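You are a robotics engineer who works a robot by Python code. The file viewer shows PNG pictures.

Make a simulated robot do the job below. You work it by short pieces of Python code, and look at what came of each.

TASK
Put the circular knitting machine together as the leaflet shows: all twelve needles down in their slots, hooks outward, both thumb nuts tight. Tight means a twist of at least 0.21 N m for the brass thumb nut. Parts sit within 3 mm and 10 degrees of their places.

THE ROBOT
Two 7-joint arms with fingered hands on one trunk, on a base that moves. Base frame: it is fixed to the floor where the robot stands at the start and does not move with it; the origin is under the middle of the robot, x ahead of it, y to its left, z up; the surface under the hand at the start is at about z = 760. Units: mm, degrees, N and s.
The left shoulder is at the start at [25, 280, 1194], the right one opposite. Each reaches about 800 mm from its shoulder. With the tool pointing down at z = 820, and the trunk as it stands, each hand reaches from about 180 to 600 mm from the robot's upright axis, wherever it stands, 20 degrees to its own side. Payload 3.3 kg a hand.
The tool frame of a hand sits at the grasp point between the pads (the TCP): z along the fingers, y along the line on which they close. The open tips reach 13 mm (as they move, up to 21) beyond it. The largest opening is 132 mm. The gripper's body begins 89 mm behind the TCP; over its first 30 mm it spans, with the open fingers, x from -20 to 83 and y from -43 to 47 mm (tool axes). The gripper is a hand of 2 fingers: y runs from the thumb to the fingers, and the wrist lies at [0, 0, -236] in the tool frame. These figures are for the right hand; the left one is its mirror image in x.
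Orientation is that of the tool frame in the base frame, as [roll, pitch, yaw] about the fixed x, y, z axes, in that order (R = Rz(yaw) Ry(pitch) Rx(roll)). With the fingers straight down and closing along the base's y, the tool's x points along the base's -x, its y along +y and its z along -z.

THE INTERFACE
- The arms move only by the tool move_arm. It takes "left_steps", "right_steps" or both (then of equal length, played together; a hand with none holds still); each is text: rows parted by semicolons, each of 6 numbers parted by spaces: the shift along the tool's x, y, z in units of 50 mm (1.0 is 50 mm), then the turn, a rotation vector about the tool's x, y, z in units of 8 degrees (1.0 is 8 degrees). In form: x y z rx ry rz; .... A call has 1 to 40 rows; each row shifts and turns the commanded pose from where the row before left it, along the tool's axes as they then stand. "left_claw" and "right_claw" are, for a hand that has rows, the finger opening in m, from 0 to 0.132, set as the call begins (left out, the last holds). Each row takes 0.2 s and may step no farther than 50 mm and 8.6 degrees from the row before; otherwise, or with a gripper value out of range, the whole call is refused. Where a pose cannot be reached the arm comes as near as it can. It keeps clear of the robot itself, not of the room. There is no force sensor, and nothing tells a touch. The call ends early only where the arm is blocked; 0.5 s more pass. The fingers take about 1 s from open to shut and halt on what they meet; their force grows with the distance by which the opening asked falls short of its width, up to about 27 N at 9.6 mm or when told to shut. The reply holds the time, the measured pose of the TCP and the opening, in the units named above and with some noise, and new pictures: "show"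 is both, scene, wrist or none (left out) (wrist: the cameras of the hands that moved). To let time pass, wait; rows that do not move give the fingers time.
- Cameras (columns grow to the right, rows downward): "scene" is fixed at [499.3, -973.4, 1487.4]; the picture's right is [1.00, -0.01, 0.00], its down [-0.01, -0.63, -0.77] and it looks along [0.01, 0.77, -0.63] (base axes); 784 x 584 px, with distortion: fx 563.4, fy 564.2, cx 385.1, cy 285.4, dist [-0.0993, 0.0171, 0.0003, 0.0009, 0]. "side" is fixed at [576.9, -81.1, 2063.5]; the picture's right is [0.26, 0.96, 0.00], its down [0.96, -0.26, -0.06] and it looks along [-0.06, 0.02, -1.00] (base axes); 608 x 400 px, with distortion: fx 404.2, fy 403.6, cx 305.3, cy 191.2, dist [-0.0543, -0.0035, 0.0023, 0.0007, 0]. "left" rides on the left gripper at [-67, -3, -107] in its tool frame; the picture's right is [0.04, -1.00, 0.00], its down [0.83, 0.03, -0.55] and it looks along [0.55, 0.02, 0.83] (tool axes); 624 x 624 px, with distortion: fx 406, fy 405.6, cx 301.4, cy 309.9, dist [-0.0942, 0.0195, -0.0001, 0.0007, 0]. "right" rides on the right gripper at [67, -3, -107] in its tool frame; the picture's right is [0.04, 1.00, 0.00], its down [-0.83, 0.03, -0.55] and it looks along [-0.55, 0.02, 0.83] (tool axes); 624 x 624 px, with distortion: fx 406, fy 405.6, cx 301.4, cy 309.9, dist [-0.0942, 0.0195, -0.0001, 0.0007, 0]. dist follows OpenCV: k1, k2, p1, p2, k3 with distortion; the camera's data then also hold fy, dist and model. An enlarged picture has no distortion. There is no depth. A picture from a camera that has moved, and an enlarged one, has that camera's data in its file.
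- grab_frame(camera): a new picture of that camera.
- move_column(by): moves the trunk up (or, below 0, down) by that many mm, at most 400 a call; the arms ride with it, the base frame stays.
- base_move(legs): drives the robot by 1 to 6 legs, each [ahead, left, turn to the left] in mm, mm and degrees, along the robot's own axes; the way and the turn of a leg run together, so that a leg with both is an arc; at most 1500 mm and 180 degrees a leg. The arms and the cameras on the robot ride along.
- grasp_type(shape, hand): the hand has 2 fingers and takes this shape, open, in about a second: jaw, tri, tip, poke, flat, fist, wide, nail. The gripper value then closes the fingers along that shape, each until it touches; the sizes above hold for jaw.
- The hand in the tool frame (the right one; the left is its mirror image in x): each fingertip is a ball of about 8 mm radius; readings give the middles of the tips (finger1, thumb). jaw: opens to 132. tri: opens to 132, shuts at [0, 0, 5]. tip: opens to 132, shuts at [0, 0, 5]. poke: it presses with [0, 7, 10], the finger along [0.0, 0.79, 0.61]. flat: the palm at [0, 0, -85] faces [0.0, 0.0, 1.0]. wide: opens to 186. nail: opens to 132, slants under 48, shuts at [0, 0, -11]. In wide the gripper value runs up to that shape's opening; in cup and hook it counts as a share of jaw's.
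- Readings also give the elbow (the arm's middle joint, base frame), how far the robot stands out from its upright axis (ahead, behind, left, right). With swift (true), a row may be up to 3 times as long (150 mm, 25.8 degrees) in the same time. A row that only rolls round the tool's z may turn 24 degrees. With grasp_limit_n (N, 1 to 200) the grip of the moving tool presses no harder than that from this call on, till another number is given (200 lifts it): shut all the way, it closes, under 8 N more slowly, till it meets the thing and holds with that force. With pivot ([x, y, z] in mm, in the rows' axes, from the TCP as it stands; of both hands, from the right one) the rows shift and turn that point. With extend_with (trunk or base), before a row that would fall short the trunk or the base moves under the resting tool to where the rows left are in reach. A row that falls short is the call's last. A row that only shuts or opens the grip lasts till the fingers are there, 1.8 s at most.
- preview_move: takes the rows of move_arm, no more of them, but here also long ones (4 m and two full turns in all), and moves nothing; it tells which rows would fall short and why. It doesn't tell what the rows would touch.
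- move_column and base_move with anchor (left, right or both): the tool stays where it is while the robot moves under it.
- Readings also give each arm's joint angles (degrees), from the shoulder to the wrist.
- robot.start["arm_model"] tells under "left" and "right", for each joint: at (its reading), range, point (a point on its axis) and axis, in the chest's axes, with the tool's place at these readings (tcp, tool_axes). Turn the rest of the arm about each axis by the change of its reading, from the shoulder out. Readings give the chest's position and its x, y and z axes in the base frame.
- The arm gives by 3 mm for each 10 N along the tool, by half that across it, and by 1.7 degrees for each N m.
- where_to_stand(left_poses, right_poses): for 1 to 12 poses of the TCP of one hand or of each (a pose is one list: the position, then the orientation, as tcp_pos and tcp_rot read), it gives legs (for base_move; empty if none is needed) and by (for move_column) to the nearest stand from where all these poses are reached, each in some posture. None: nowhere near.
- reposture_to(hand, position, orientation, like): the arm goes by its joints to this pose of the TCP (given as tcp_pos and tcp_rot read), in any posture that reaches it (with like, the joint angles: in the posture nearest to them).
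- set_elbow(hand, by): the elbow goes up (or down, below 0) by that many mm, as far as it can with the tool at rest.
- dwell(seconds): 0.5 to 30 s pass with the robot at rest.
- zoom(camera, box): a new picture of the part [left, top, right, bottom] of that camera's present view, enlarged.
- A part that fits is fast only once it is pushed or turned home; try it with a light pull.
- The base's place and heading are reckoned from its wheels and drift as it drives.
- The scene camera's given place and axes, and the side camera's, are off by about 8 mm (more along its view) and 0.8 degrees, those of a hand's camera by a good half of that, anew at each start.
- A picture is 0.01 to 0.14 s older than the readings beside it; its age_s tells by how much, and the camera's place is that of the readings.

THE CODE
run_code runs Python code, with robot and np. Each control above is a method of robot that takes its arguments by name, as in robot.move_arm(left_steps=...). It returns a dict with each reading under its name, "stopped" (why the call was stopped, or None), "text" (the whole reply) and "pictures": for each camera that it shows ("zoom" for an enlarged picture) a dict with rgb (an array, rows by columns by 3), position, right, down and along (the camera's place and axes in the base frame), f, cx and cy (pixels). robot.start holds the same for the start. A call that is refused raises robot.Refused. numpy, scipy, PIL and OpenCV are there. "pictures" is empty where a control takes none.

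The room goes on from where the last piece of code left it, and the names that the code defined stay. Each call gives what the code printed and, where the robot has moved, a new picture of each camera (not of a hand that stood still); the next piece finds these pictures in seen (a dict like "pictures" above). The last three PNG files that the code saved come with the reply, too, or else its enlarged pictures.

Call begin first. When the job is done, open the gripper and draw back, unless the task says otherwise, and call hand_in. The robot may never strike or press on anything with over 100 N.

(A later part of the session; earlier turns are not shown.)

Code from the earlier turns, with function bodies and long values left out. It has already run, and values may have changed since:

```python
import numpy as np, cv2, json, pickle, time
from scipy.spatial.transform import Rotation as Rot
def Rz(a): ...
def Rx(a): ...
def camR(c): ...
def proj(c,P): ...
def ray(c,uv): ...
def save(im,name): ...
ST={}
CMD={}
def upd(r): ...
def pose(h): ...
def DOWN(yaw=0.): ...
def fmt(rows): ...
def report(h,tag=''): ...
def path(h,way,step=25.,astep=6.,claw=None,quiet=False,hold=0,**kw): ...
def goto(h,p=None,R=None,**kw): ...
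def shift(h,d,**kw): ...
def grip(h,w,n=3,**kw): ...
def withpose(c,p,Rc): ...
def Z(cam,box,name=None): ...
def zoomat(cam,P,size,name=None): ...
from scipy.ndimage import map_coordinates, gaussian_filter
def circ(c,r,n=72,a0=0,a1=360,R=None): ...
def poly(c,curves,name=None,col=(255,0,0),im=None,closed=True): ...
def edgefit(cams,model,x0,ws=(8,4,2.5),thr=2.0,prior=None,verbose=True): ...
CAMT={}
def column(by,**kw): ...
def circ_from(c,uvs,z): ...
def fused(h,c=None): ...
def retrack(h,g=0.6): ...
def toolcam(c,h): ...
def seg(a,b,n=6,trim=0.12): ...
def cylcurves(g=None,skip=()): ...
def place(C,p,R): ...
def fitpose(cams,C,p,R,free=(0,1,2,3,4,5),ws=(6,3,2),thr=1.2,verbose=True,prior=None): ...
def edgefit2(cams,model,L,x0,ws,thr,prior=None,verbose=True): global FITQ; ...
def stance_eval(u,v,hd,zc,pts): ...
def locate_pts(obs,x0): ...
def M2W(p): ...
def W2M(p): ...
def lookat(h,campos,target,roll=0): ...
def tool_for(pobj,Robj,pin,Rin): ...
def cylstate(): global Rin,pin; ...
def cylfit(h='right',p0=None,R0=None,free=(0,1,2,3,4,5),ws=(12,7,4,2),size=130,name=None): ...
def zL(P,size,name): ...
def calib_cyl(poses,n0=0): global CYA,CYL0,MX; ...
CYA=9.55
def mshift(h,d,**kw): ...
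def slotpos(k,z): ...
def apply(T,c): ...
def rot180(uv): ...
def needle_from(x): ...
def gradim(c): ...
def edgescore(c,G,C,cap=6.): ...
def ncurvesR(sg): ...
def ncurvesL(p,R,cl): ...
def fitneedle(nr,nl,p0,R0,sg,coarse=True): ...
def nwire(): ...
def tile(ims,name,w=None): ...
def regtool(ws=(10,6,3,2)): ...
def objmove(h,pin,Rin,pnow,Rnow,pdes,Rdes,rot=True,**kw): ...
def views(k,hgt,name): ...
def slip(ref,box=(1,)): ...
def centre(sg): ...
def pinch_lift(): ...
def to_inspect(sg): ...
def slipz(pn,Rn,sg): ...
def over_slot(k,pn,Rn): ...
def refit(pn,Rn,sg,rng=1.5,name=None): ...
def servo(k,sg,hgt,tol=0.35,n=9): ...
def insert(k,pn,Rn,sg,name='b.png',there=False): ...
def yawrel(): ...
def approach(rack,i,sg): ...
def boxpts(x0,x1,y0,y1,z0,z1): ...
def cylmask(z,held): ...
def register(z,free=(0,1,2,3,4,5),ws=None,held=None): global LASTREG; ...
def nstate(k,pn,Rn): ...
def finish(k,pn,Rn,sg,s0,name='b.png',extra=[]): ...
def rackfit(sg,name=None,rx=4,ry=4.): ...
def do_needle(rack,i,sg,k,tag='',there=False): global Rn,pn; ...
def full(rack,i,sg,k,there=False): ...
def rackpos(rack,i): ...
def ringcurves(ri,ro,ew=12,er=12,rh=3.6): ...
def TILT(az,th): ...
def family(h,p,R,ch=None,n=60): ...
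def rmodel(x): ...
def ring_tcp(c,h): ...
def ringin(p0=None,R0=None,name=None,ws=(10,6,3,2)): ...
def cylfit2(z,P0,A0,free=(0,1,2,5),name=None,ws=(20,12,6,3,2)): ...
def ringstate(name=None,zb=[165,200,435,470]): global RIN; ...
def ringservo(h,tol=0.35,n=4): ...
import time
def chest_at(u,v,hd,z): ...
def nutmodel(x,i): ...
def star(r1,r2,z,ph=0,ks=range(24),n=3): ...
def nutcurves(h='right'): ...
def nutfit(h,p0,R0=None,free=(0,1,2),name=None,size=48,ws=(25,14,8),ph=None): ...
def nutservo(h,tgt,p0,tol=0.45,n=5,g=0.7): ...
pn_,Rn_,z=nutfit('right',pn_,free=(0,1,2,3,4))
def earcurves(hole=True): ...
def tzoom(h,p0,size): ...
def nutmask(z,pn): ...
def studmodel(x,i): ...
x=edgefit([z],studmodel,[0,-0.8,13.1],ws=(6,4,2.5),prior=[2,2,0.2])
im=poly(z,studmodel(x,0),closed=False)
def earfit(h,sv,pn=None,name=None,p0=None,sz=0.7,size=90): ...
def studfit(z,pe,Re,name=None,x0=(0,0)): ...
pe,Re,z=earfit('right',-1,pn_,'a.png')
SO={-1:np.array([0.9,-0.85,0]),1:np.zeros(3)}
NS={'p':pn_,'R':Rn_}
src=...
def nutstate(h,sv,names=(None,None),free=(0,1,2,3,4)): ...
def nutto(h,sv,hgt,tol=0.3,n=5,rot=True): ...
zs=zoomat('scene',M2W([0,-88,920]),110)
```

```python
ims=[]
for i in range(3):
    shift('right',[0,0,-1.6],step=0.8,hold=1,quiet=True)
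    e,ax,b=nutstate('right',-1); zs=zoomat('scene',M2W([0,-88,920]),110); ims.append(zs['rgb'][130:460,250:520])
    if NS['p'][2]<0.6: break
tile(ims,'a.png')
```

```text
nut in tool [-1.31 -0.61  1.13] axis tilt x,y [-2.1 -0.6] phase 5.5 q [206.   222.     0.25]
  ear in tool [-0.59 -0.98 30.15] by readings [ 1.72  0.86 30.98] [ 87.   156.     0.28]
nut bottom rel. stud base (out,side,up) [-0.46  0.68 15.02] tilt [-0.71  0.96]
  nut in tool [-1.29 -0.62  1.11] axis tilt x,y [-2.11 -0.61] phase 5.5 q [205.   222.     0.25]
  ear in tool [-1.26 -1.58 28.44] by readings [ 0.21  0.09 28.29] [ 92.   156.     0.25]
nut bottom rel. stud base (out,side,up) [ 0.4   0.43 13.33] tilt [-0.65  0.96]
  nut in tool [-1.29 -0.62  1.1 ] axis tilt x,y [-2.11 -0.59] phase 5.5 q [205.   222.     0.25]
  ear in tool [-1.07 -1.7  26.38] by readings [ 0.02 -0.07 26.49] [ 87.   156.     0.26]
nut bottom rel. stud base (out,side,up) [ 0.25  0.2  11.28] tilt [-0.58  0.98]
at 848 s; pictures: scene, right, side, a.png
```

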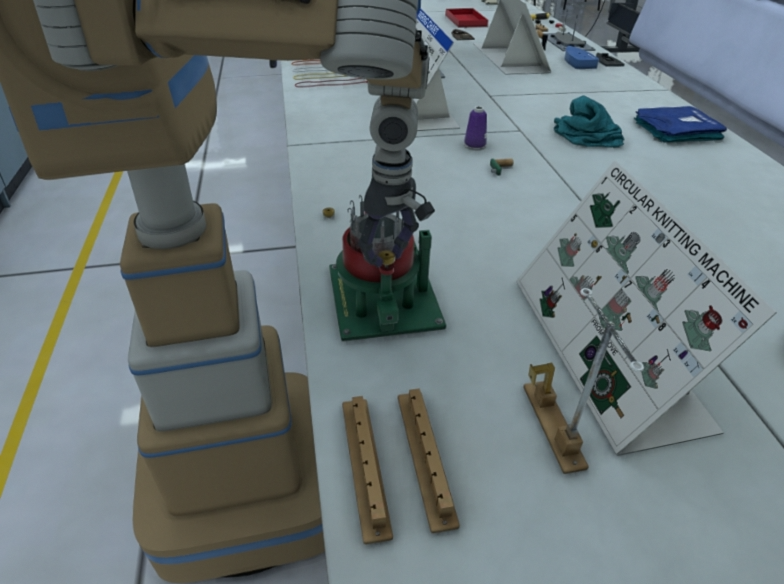

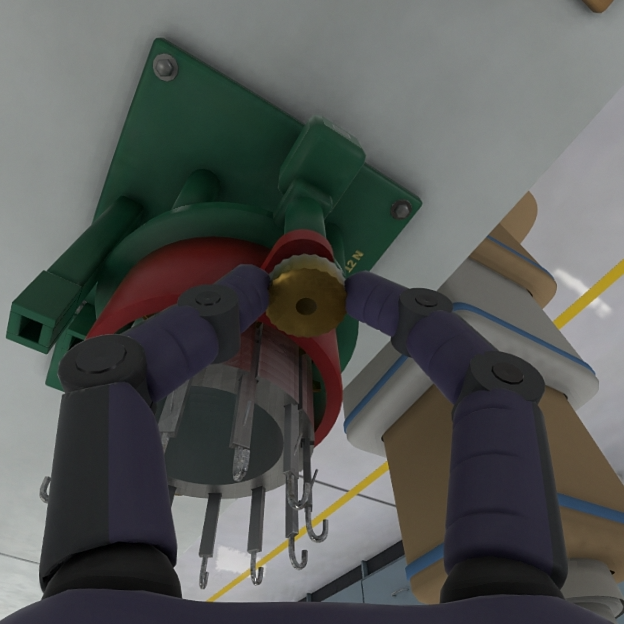

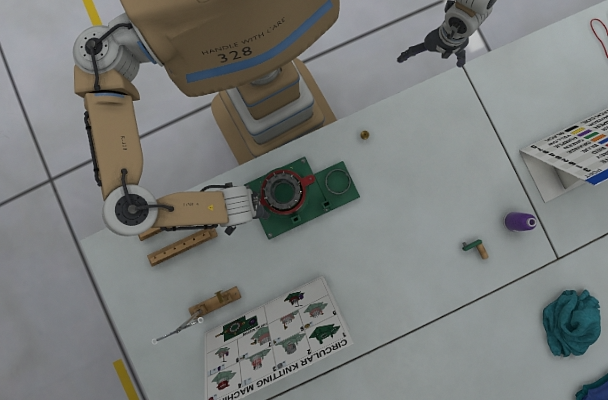

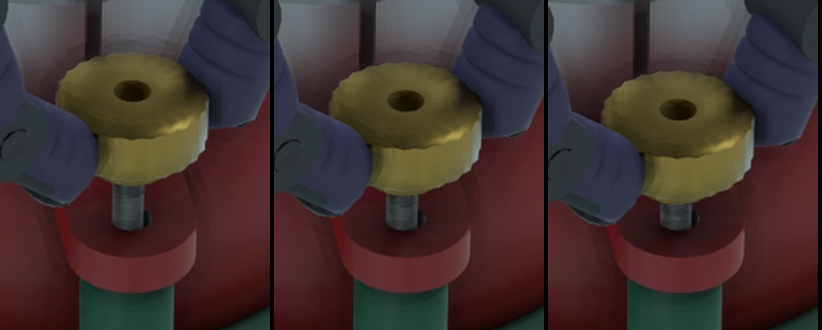

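```python
ims=[]; last=11.28
for i in range(4):
    shift('right',[0,0,-1.5],step=0.8,hold=1,quiet=True)
    e,ax,b=nutstate('right',-1); zs=zoomat('scene',M2W([0,-88,920]),110); ims.append(zs['rgb'][130:460,250:520]); print('cmd z',CMD['right'][0][2],'tcp',pose('right')[0][2])
    if NS['p'][2]<0.6 or last-e[2]<0.5: break
    last=e[2]
tile(ims,'a.png')
```

```text
nut in tool [-1.29 -0.62  1.1 ] axis tilt x,y [-2.1  -0.62] phase 5.5 q [203.   222.     0.25]
  ear in tool [-1.04 -1.65 25.4 ] by readings [ 0.61  0.23 25.54] [ 93.   156.     0.27]
nut bottom rel. stud base (out,side,up) [ 0.17  0.19 10.31] tilt [-0.57  0.95]
cmd z 925.4220743737637 tcp 924.9
  nut in tool [-1.43 -0.44  1.1 ] axis tilt x,y [-5.5  -0.46] phase 5.6 q [203.   222.     0.25]
  ear in tool [-0.57 -1.2  23.35] by readings [ 1.6   1.28 24.02] [ 87.   156.     0.27]
nut bottom rel. stud base (out,side,up) [0.18 0.52 8.31] tilt [-3.44 -0.73]
cmd z 923.9220743737637 tcp 923.7
  nut in tool [-1.29 -0.41  1.09] axis tilt x,y [-3.32 -0.3 ] phase 5.6 q [203.   222.     0.25]
  ear in tool [-1.05 -1.44 22.19] by readings [ 1.85  0.18 22.3 ] [ 92.   156.     0.32]
nut bottom rel. stud base (out,side,up) [0.32 0.32 7.11] tilt [-1.47  0.07]
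cmd z 922.4220743737637 tcp 923.0
  nut in tool [-1.06 -0.24  0.9 ] axis tilt x,y [-2.07  0.41] phase 5.6 q [203.   222.     0.25]
  ear in tool [-1.36 -1.58 20.94] by readings [ 0.45  0.55 22.45] [ 87.   156.     0.29]
nut bottom rel. stud base (out,side,up) [0.55 0.29 6.03] tilt [-0.17  0.07]
cmd z 920.9220743737637 tcp 921.3
at 851 s; pictures: scene, right, side, a.png
```

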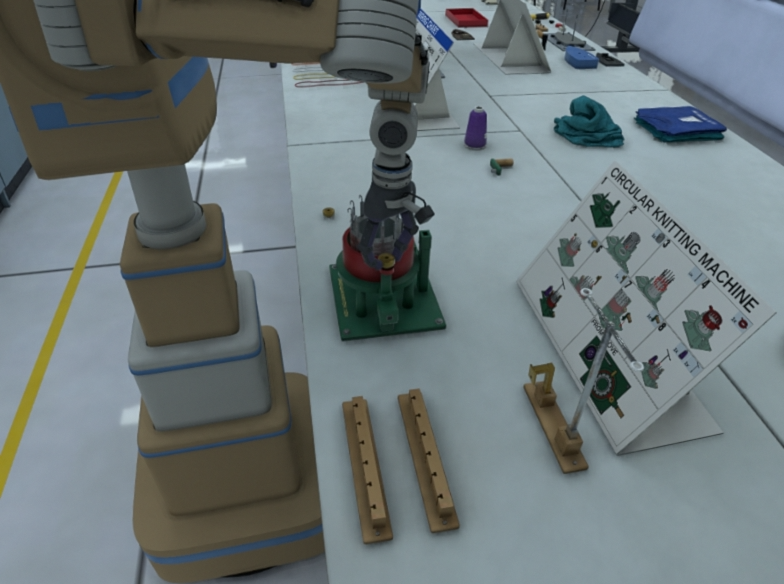

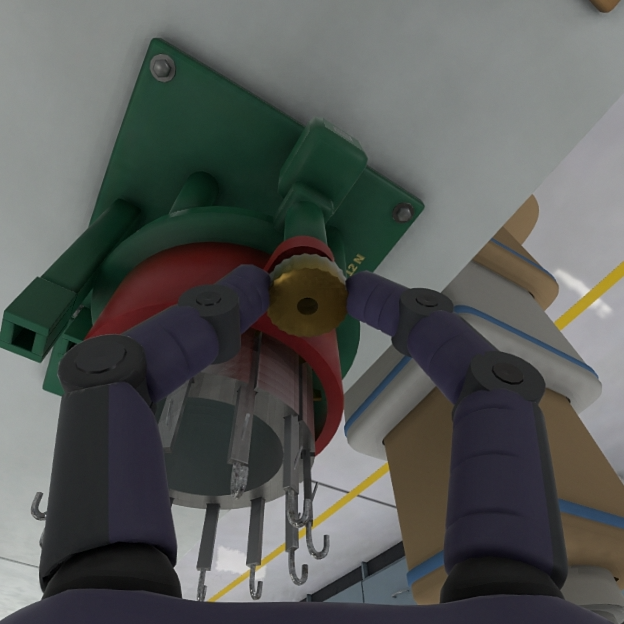

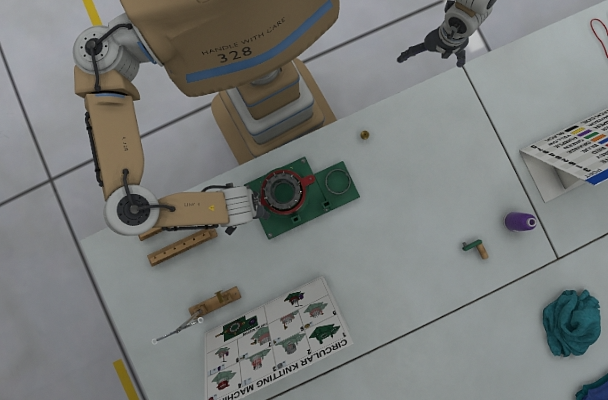

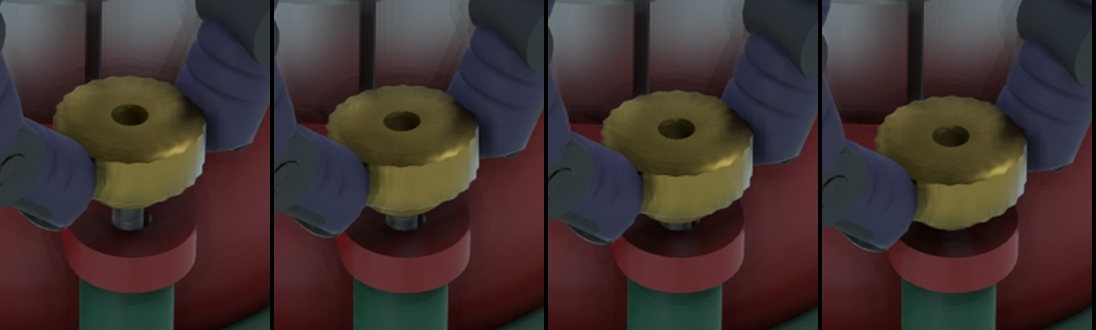

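```python
ims=[]
def sview(sv=-1):
    zs=zoomat('scene',M2W([0,88*sv,920]),110); return zs['rgb'][130:460,250:520]
shift('right',[0,0,-1.0],step=0.8,hold=1,quiet=True); e,ax,b=nutstate('right',-1); ims.append(sview())
def turnabout(h,deg,b,dz=0,astep=8,n=None):
    pc,Rc=CMD[h]; c=pc+Rc@b; n=n or int(np.ceil(abs(deg)/astep)); way=[]
    for i in range(1,n+1):
        D=Rz(deg*i/n); way.append((c+D@(pc-c)+[0,0,dz*i/n],D@Rc))
    return path(h,way,step=10,astep=8.5,hold=1,quiet=True)
turnabout('right',-28,NS['p']); e,ax,b=nutstate('right',-1); ims.append(sview())
turnabout('right',-28,NS['p']); e,ax,b=nutstate('right',-1,('b.png',None)); ims.append(sview()); report('right')
tile(ims,'a.png')
```

```text
nut in tool [-0.85  0.05  0.44] axis tilt x,y [-2.11  0.43] phase 5.7 q [210.   222.     0.25]
  ear in tool [-1.09 -1.28 20.35] by readings [ 0.52  0.79 21.95] [ 89.   156.     0.26]
nut bottom rel. stud base (out,side,up) [0.5  0.28 5.9 ] tilt [-0.19  0.03]
  nut in tool [-0.62 -0.05  0.49] axis tilt x,y [-2.06  0.61] phase 6.7 q [204.   222.     0.26]
  ear in tool [-1.24 -1.14 20.04] by readings [ 0.79 -0.49 19.99] [ 66.   156.     0.37]
nut bottom rel. stud base (out,side,up) [0.43 0.   5.53] tilt [-0.14  0.13]
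  nut in tool [-0.53 -0.05  0.65] axis tilt x,y [-1.96  0.43] phase 6.9 q [204.   222.     0.25]
  ear in tool [-1.59 -0.61 20.36] by readings [-0.28 -0.86 20.18] [ 67.   156.     0.26]
nut bottom rel. stud base (out,side,up) [ 0.45 -0.3   5.67] tilt [-0.07 -0.03]
 right t 854.1 pos [ 512.8 -215.6  920.2] rpy [ 179.5    1.9 -108.4] err [-0.84 -0.9   0.28] [-0.14 -0.06  0.06] open 23.4 q [  84   27 -110   98  -66   -8   11]
at 854 s; pictures: scene, right, side, b.png, a.png
```

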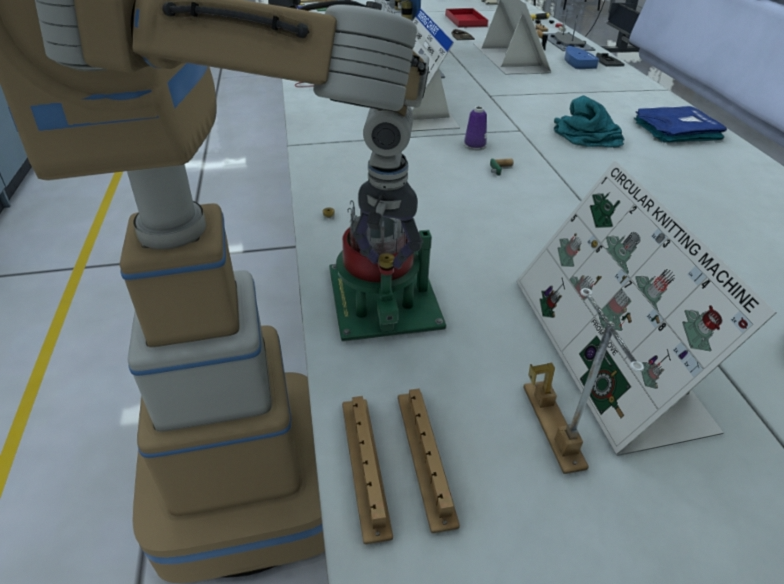

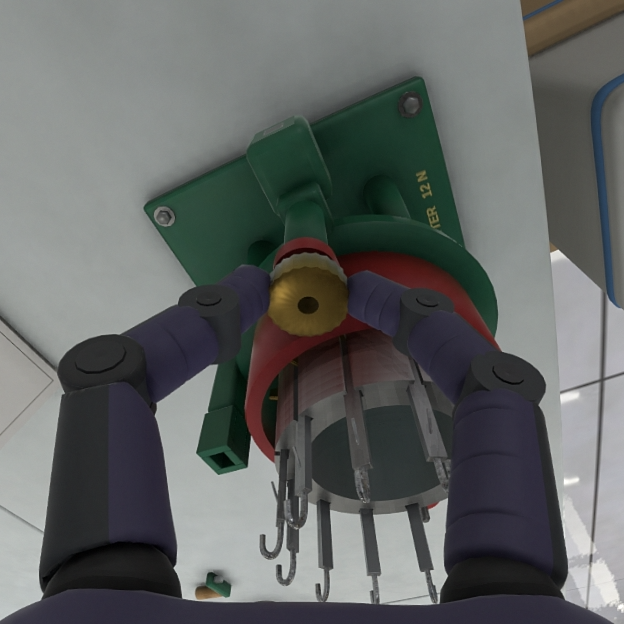

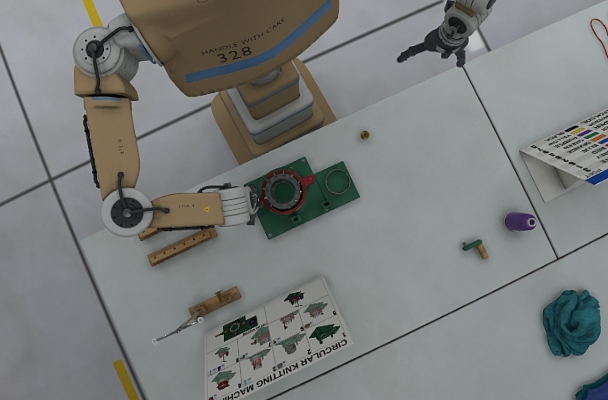

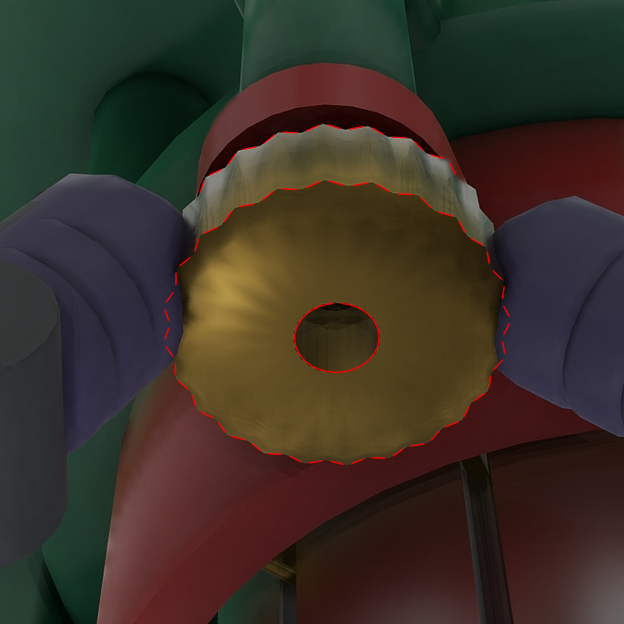

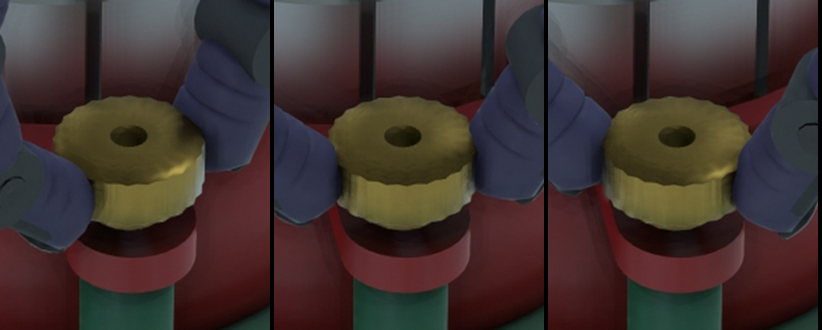

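```python
src='''
import io,contextlib
def quiet(f,*a,**k):
    with contextlib.redirect_stdout(io.StringIO()): return f(*a,**k)
def nutq(h,p0):
    sx=1 if h=='right' else -1; R0=np.array([[sx,0,0],[0,-sx,0],[0,0,-1.]]).T
    z,pt,Rt=tzoom(h,p0,48)
    C0=[circ([0,0,0],13.7,30,-55,55),circ([0,0,0],13.7,30,125,235),circ([0,0,0.95],3.38,36)]
    p,R=fitpose([z],C0,p0,R0,free=(0,1,2),ws=(30,16,8),verbose=False,prior=[3,3,1.0])
    G=gradim(z); C=nutcurves()
    b=max((edgescore(z,G,place(C[:48],p,R@Rz(a)),10),a) for a in np.arange(-7.5,7.5,0.5))[1]
    p,R=fitpose([z],C,p,R@Rz(b),free=(0,1,2,5),ws=(6,3,2),verbose=False); q=FITQ
    ph=np.degrees(np.arctan2(*(R0.T@R[:,0])[1::-1]))
    return p,ph,q,z
def roll(h,deg,n,claw=None,pre=0,post=1,d=None,**kw):
    """turn about the vertical by deg (counterclockwise from above), tool pointing down; d: shift in the tool frame"""
    pc,Rc=CMD[h]; rows=[np.zeros(6)]*pre
    if d is not None: rows=rows+[np.r_[np.array(d)/50.,0,0,0]]; pc=pc+Rc@d
    rows=rows+[np.array([0,0,0,0,0,-deg/n/8.])]*n+[np.zeros(6)]*post
    a={h+'_steps':fmt(rows)}; a.update(kw)
    if claw is not None: a[h+'_claw']=claw/1000.
    r=upd(robot.move_arm(**a)); CMD[h]=(pc,Rc@Rz(-deg))
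    if r['stopped']: print('STOPPED',r['stopped']); raise RuntimeError('stopped')
def holey(sv):
    z=Z('scene',SBOX[sv]); f=gaussian_filter(z['rgb'].astype(float),(1,1,0)); y=(f[...,0]-f[...,2])/(f.sum(2)+1); L=f.mean(2)
    return z
def stroke(h,A,force,tz=1.0,n=4):
    """begins open at -A; goes to +A, centres, closes, turns to -A"""
    roll(h,2*A,3,claw=36,pre=2)
    p,ph,q,z=nutq(h,np.array([0,0,tz]))
    for i in range(3):
        e=p-[0,0,tz]
        if q[0]<150 or np.abs(e).max()>5: save(z['rgb'],'bad.png'); raise RuntimeError('nut fit %s %s'%(p,q))
        if np.abs(e).max()<1.0: break
        shift(h,CMD[h][1]@e*0.7,hold=1,quiet=True); p,ph,q,z=nutq(h,p-0.7*e)
    grip(h,0,n=4,grasp_limit_n=force,quiet=True); p1,ph1,q1,z=nutq(h,p)
    roll(h,-2*A,n); p2,ph2,q2,z=nutq(h,p1)
    return p,p1,p2,(ph1-ph+7.5)%15-7.5,(ph2-ph1+7.5)%15-7.5,ST[h+'_opening']
'''
open('lib23.py','w').write(src); exec(src)
grip('right',36,n=4,quiet=True)
goto('right',CMD['right'][0]+[0,0,0.4],DOWN(CYA+90-33),hold=1)
SB=[360,235,415,290]
def sv1(): return Z('scene',SB)['rgb']
IM=[sv1()]
for i in range(3):
    r=stroke('right',33,12); print(np.round(r[0],1),np.round(r[1],1),np.round(r[2],1),'dphase %.1f %.1f'%r[3:5],r[5],ST['clock']); 
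IM.append(sv1()); tile(IM,'a.png')
```

```text
right t 856.2 pos [ 512.7 -212.8  921.1] rpy [-179.8    0.  -113.2] err [-0.94  1.9   0.78] [-0.08 -0.18  0.25] open 37.2 q [  85   25 -111   97  -67   -8   18] 
[-0.7 -0.4  0.9] [-0.7  0.   0.6] [-0.4  0.3  0.8] dphase 0.2 1.3 22.9 861.1
[-0.2 -0.6  1.9] [-0.4 -0.1  1.9] [-0.   0.3  1.8] dphase 0.2 2.3 22.9 866.3
[0.7 0.1 1.2] [ 0.5 -0.2  1.1] [ 0.6 -0.   1.4] dphase 1.1 2.5 23.7 871.4
at 871 s; pictures: scene, right, side, a.png
```

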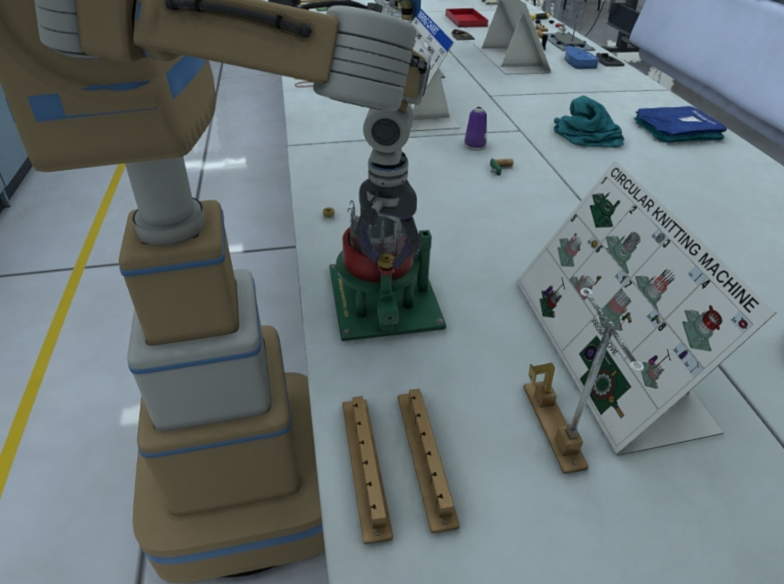

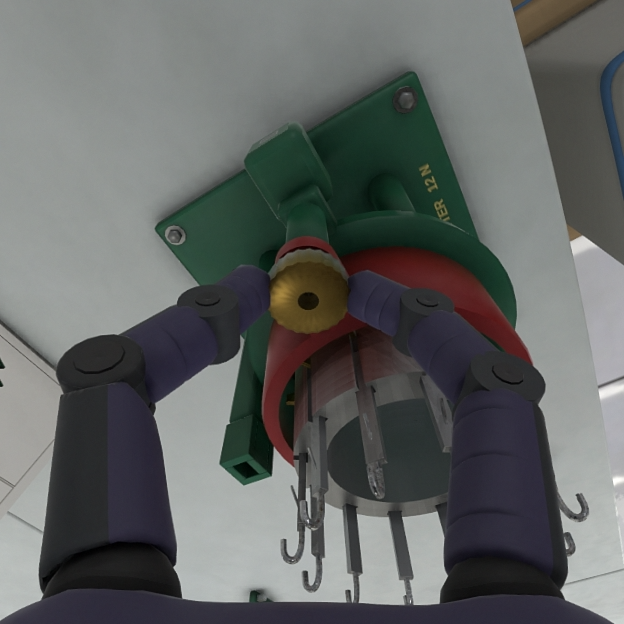

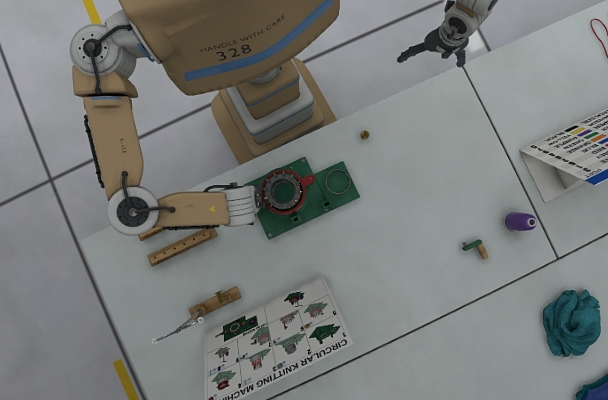

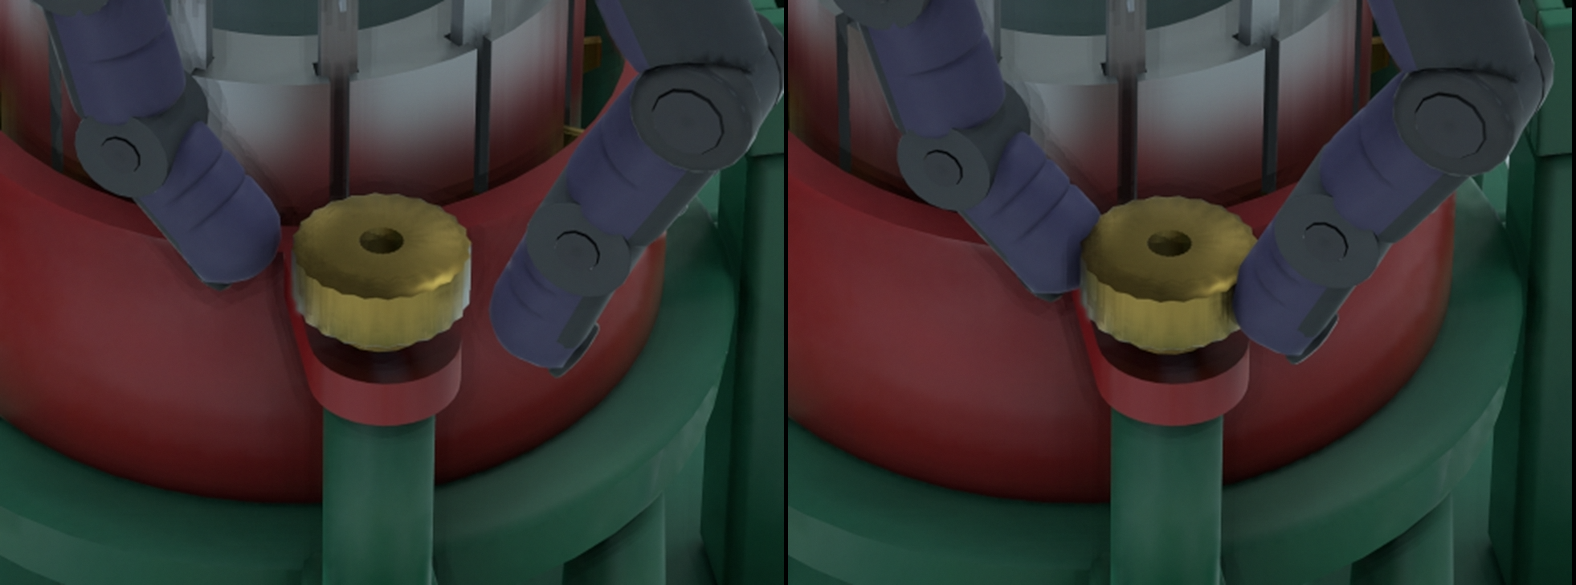

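```python
def holepos(im,box=(335,215,430,300)):
    f=gaussian_filter(im.astype(float),(1,1,0))[box[1]:box[3],box[0]:box[2]]; L=f.mean(2)
    k=np.zeros((45,65),np.float32); cv2.ellipse(k,(32,22),(30,20),0,0,360,1,-1); cv2.ellipse(k,(32,22),(22,13),0,0,360,0,-1)
    k2=np.zeros_like(k); cv2.ellipse(k2,(32,22),(21,12),0,0,360,1,-1)
    Lf=np.log(gaussian_filter(im.astype(float).mean(2),1)+5).astype(np.float32)
    S=cv2.filter2D(Lf,-1,k/k.sum()-k2/k2.sum())[box[1]:box[3],box[0]:box[2]]
    j,i=np.unravel_index(S.argmax(),S.shape)
    dy=0.5*(S[j-1,i]-S[j+1,i])/(S[j-1,i]-2*S[j,i]+S[j+1,i]) if 0<j<S.shape[0]-1 else 0
    return i+box[0],round(float(j+dy+box[1]),1)
print([holepos(i) for i in IM]); NSTK=3
for i in range(12):
    r=stroke('right',33,12); NSTK+=1; im=sv1(); print(NSTK,np.round(r[0],1),np.round(r[2],1),'dphase %.1f %.1f'%r[3:5],holepos(im),'z',ST['right_tcp_pos'][2],ST['clock'])
report('right'); tile([IM[0],im],'a.png')
```

```text
[(np.int64(382), 240.8), (np.int64(382), 243.5)]
4 [-0.1 -0.1  1.1] [ 0.7 -0.2  0.9] dphase 0.3 5.1 (np.int64(382), 244.3) z 920.0 877.2
5 [ 0.5 -0.2  0.9] [ 0.4 -0.3  0.8] dphase 1.8 2.7 (np.int64(382), 245.2) z 920.1 882.1
6 [0.1 0.2 0.6] [-0.  -0.2  1.1] dphase -0.5 5.9 (np.int64(382), 246.1) z 920.2 887.2
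7 [ 0.2 -0.6  1.9] [ 0.5 -0.2  1.3] dphase 0.3 4.9 (np.int64(382), 247.0) z 920.7 892.1
8 [-0.4 -0.2  1.1] [-0.3 -0.2  1.4] dphase 0.2 5.2 (np.int64(382), 247.9) z 920.6 897.7
9 [0.4 0.  1.1] [ 0.7 -0.1  0.8] dphase 0.1 5.9 (np.int64(382), 248.8) z 919.2 903.2
10 [ 0.3 -0.1  1.2] [ 0.6 -0.   1.2] dphase -0.1 6.5 (np.int64(382), 249.7) z 918.9 908.6
11 [0.2 0.8 1.8] [0.5 0.1 1.4] dphase 0.2 5.7 (np.int64(382), 250.5) z 919.4 913.9
12 [-0.3 -0.4  1.3] [ 0.7 -0.2  1.1] dphase -0.6 -6.4 (np.int64(382), 251.4) z 918.8 918.9
13 [ 0.  -0.4  2. ] [ 0.5 -0.7  1.2] dphase 0.4 4.6 (np.int64(382), 252.2) z 920.8 924.4
14 [-0.4 -0.   1.1] [ 0.1 -0.2  0.7] dphase 0.1 6.0 (np.int64(382), 253.1) z 919.0 930.0
15 [-0.9  0.1  1. ] [0.7 0.1 0.6] dphase -0.0 -5.9 (np.int64(382), 253.9) z 918.0 936.0
 right t 936.0 pos [ 513.8 -214.1  918. ] rpy [-180.    -0.1 -113.4] err [-0.85 -0.02  0.1 ] [-0.09  0.04  0.05] open 23.7 q [  81   25 -108   94  -69  -10   15]
at 936 s; pictures: scene, side, a.png
```

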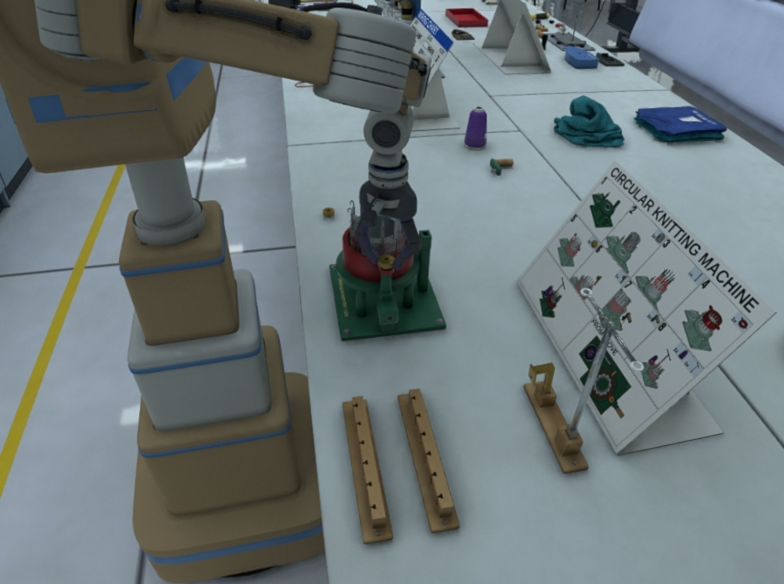

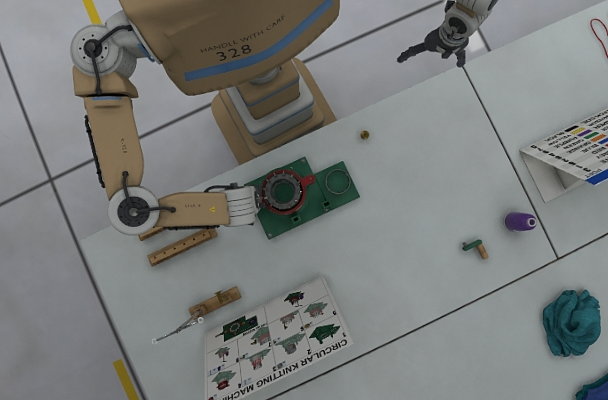

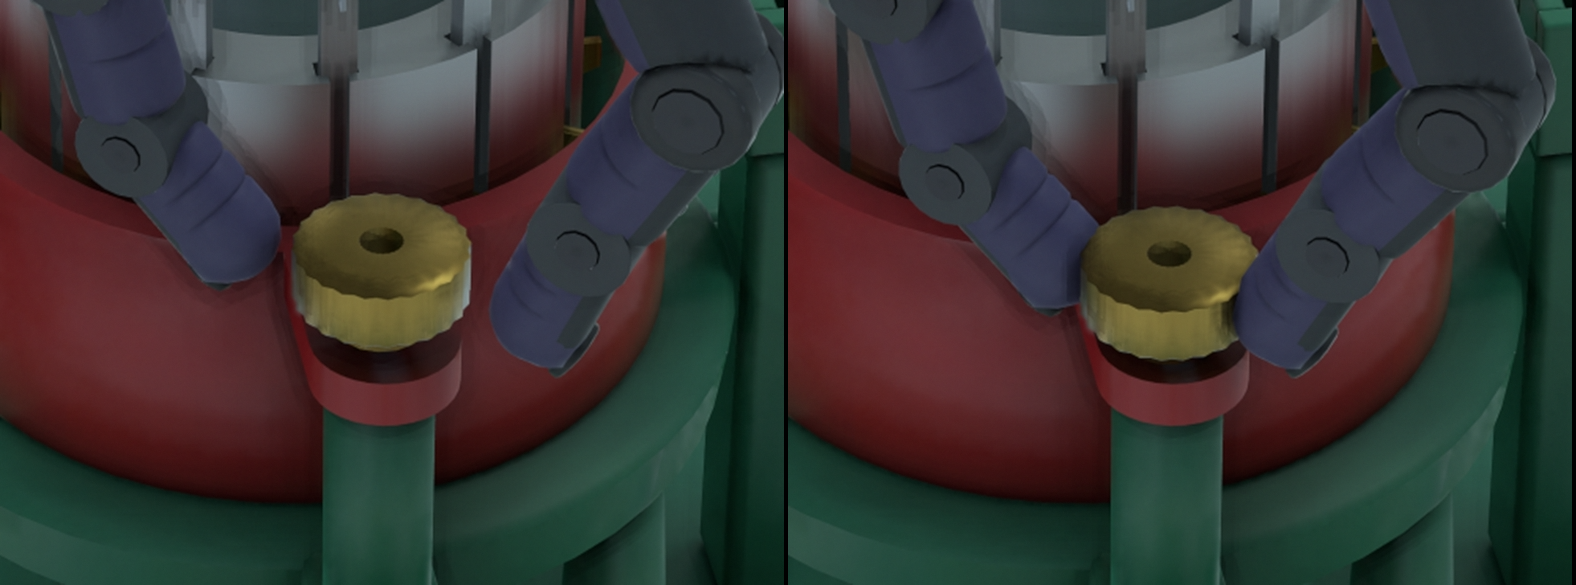

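```python
last=holepos(im)[1]
for i in range(22):
    r=stroke('right',33,12,tz=1.2); NSTK+=1; im=sv1(); y=holepos(im)[1]; print(NSTK,np.round(r[0],1),np.round(r[2],1),'dphase %.1f %.1f'%r[3:5],y,round(y-last,1),'z',ST['right_tcp_pos'][2],ST['clock'])
    if y-last<0.45: break
    last=y
report('right'); tile([IM[0],im],'a.png')
```

```text
16 [-0.9  0.2  0.8] [0.3 0.4 0.6] dphase 0.3 4.9 254.8 0.9 z 918.3 941.4
17 [-0.3  0.3  0.5] [ 0.4 -0.2  0.6] dphase 0.3 5.7 255.6 0.8 z 917.2 946.3
18 [-0.4  0.3  1.1] [0.8 0.  0.7] dphase 0.1 7.1 256.4 0.8 z 917.7 951.5
19 [-0.2 -0.6  1.2] [ 0.  -0.9  0.7] dphase 0.4 3.7 257.3 0.9 z 918.4 957.6
20 [ 0.4 -0.2  1.3] [ 0.  -0.6  1.1] dphase 0.1 4.7 258.1 0.8 z 918.1 963.3
21 [0.2 0.2 1.6] [-0.2 -0.1  0.8] dphase 0.2 4.8 258.9 0.8 z 917.3 968.6
22 [ 0.2 -0.1  1. ] [ 0.2 -0.3  1.3] dphase 0.1 7.0 259.7 0.8 z 917.6 973.8
23 [-0.4 -0.4  1.5] [-0.1 -0.3  1.4] dphase 0.1 7.4 260.5 0.8 z 917.8 979.1
24 [ 0.2 -0.3  1.4] [ 0.9 -0.2  1.1] dphase 0.4 -1.3 260.9 0.4 z 917.8 984.1
 right t 984.1 pos [ 513.  -213.3  917.8] rpy [-180.    -0.2 -113.6] err [-1.02  1.26  0.29] [-0.18  0.08 -0.15] open 22.4 q [  82   25 -107   95  -70  -10   16]
at 984 s; pictures: scene, side, a.png
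```

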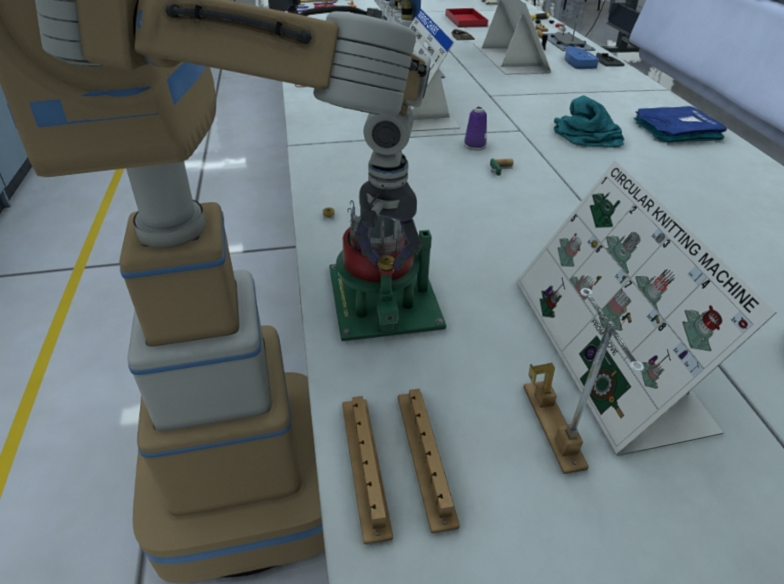

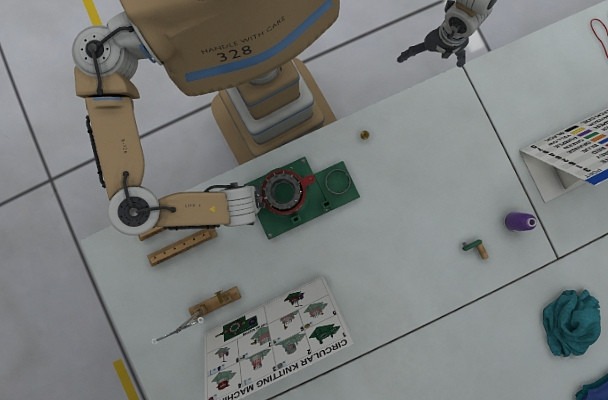

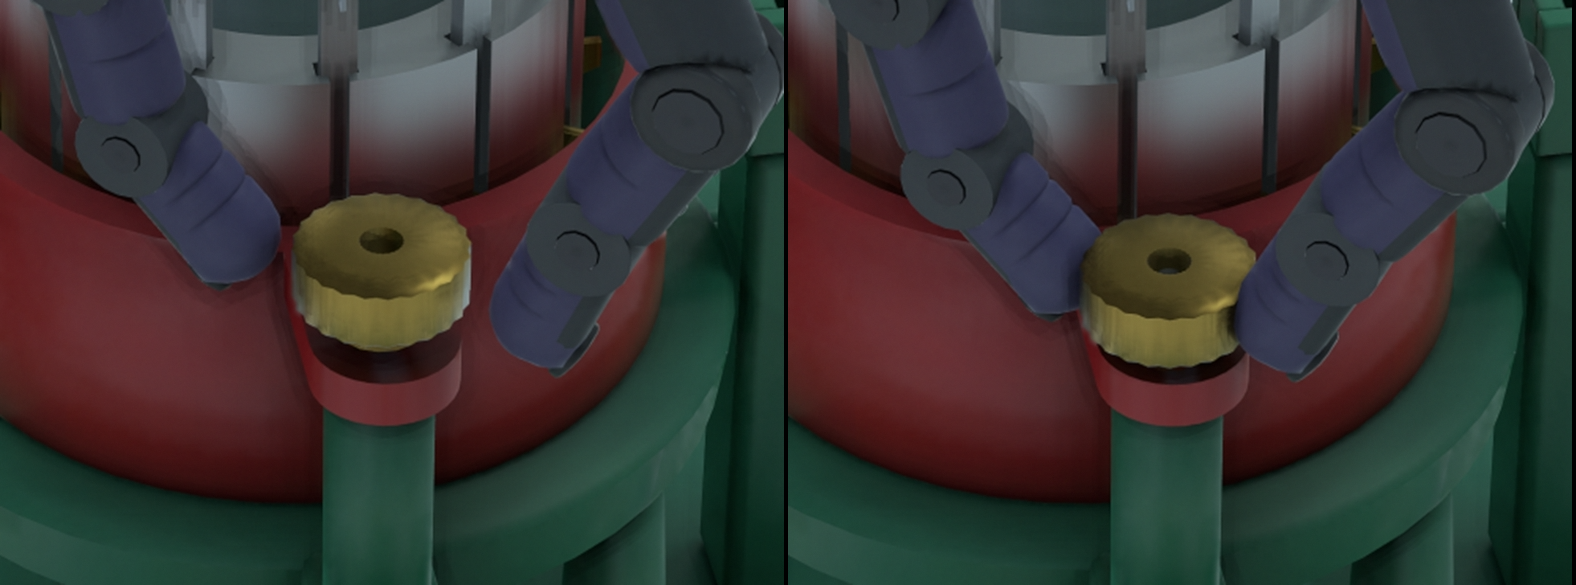

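```python
def slowstroke(h,A,force,tz=1.2,st=6,nmax=None,verbose=True):
    roll(h,A-YR[h],3,claw=36,pre=2); YR[h]=A
    p,ph,q,z=nutq(h,np.array([0,0,tz]))
    for i in range(4):
        e=p-[0,0,tz]
        if q[0]<150 or np.abs(e).max()>5: save(z['rgb'],'bad.png'); raise RuntimeError('nut fit %s %s'%(p,q))
        if np.abs(e).max()<0.6: break
        shift(h,CMD[h][1]@e*0.7,hold=1,quiet=True); p,ph,q,z=nutq(h,p-0.7*e)
    ph0=ph; grip(h,0,n=5,grasp_limit_n=force,quiet=True); p,ph,q,z=nutq(h,p); out=[round((ph0-ph+7.5)%15-7.5,1)]; P=[p]
    for i in range(nmax or int(2*A/st)):
        roll(h,-st,1); YR[h]-=st; p,ph2,q,z=nutq(h,p); slip=(ph2-ph+4)%15-4; ph=ph2; out.append(round(st-slip,1)); P.append(p)
    if verbose: print('force',force,'nut turned per step',np.array(out),'sum',round(sum(out),1),'nut',P[0],P[-1],'tips',ST[h+'_fingertips'])
    return out
YR={'right':-33}
o=slowstroke('right',33,12); print(holepos(sv1()))
```

```text
force 12 nut turned per step [-0.   1.4  4.1  4.9  4.2  4.3  4.1  4.9 -3.9 -1.  -3.6  6.1] sum 25.5 nut [ 0.02 -0.07  0.48] [ 10.91  -0.49 -12.55] tips [[0.0, 20.1, 5.2], [-0.5, -18.1, 3.6]]
(np.int64(381), 261.1)
at 994 s; pictures: scene, side, 1947_zoom.png, 1949_zoom.png, 1950_zoom.png
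```

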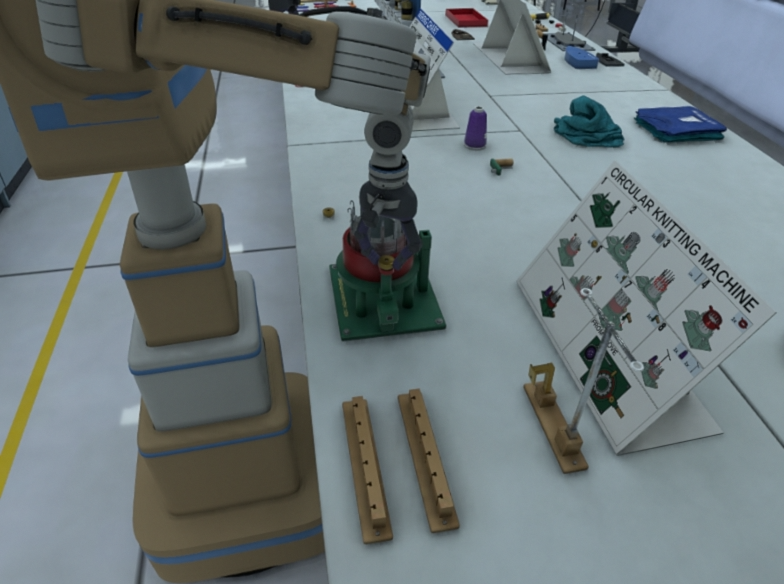

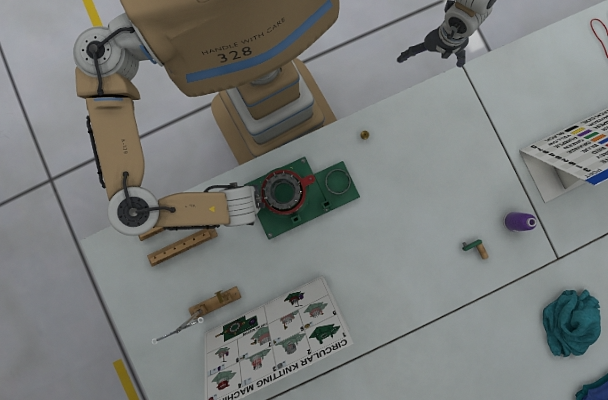

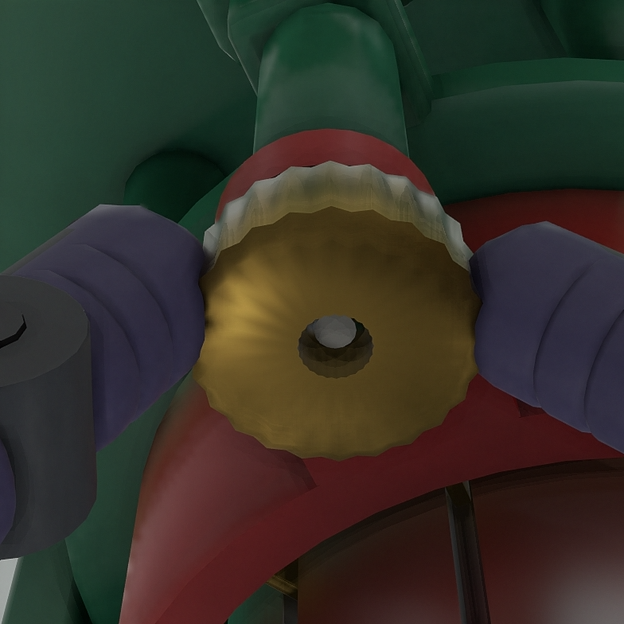

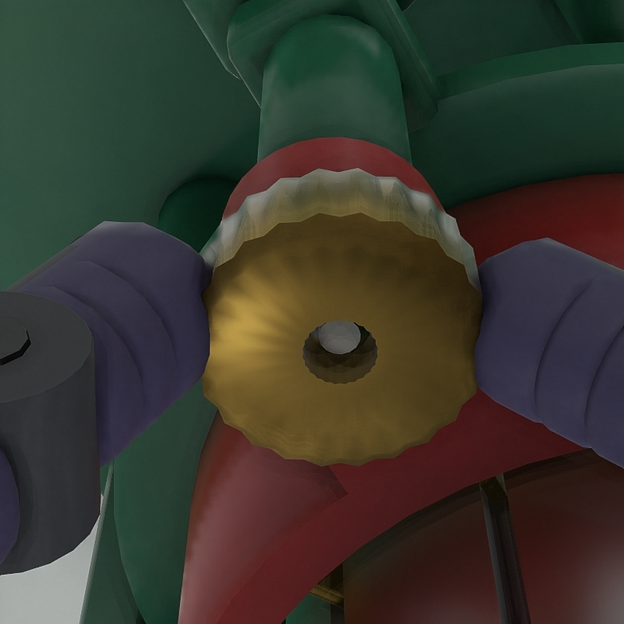

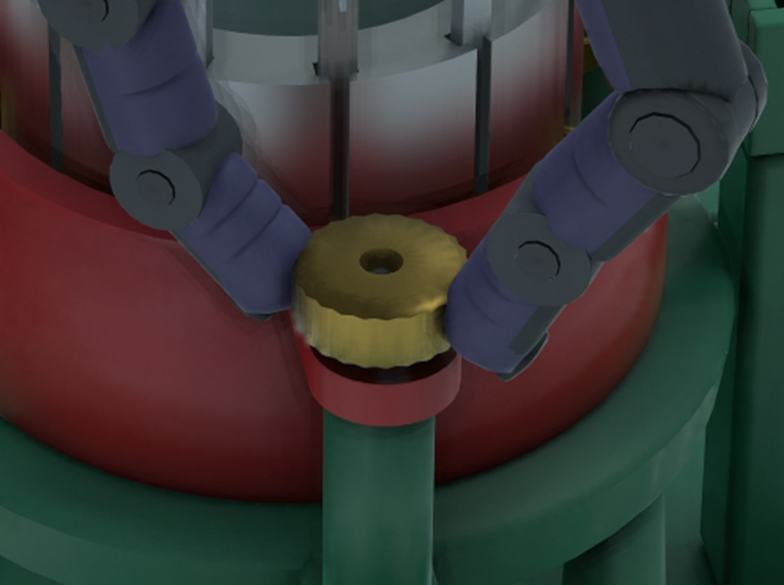

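```python
src='''
def nutq(h,p0,rng=2.4):
    sx=1 if h=='right' else -1; R0=np.array([[sx,0,0],[0,-sx,0],[0,0,-1.]]).T
    z,pt,Rt=tzoom(h,np.array([0,0,1.]),48); G=gradim(z)
    C=star(14,13.38,0,ks=list(range(-4,5))+list(range(8,17)))+[circ([0,0,0.95],3.38,24,60,300)]+star(14,13.38,-9.05,ks=range(-3,4))
    L=np.cumsum([len(P) for P in C])[:-1]; A=np.concatenate(C); f=gaussian_filter(z['rgb'].astype(float),(1,1,0))
    gy,gx=np.gradient(f,axis=(0,1)); best=None
    for a in np.arange(-7.5,7.5,1.5):
        uv=proj(z,np.array([p0[0],p0[1],p0[2]])+A@(R0@Rz(a)).T); t=np.concatenate([np.gradient(u,axis=0) for u in np.split(uv,L)]); t/=np.linalg.norm(t,axis=1,keepdims=True); 
        w=int(rng*13); d=np.arange(-w,w+1); S=np.zeros((len(d),len(d)))
        for (u,v),(tx,ty) in zip(np.round(uv).astype(int),t):
            sl=(slice(v-w,v+w+1),slice(u-w,u+w+1)); S+=np.minimum(np.linalg.norm(-ty*gx[sl]+tx*gy[sl],axis=2),5)
        j,i=np.unravel_index(S.argmax(),S.shape)
        if best is None or S.max()>best[0]: best=(S.max(),a,d[i],d[j])
    uv=proj(z,p0)[0]+best[2:]; o,v=ray(z,uv); p=o+v*(p0[2]-o[2])/v[2]
    p,R=fitpose([z],C,p,R0@Rz(best[1]),free=(0,1,2,5),ws=(5,3,2),verbose=False); q=(FITQ[0]*222/FITQ[1],FITQ[1],FITQ[2])
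    ph=np.degrees(np.arctan2(*(R0.T@R[:,0])[1::-1])); z['over']=lambda:poly(z,place(C,p,R),closed=False)
    return p,ph,q,z
'''
open('lib24.py','w').write(src); exec(src)
t0=time.time(); p,ph,q,z=nutq('right',np.array([0,0,1.])); print(p,ph,q,time.time()-t0); save(z['over'](),'a.png')
o=slowstroke('right',33,12); print(holepos(sv1()))
```

```text
[0.05 0.2  1.58] -4.319691795173752 (219.44827586206895, 174, 0.25603649193228534) 2.021775245666504
force 12 nut turned per step [-0.   1.7  0.8 -0.8 -0.3  3.   0.4 -0.1  1.6  2.8 -0.6 -0.3] sum 8.2 nut [-0.09 -0.39  0.35] [ 0.53 -0.57  0.44] tips [[0.5, 18.8, 4.5], [-0.2, -18.8, 3.5]]
(np.int64(381), 261.1)
at 1006 s; pictures: scene, side, a.png
```

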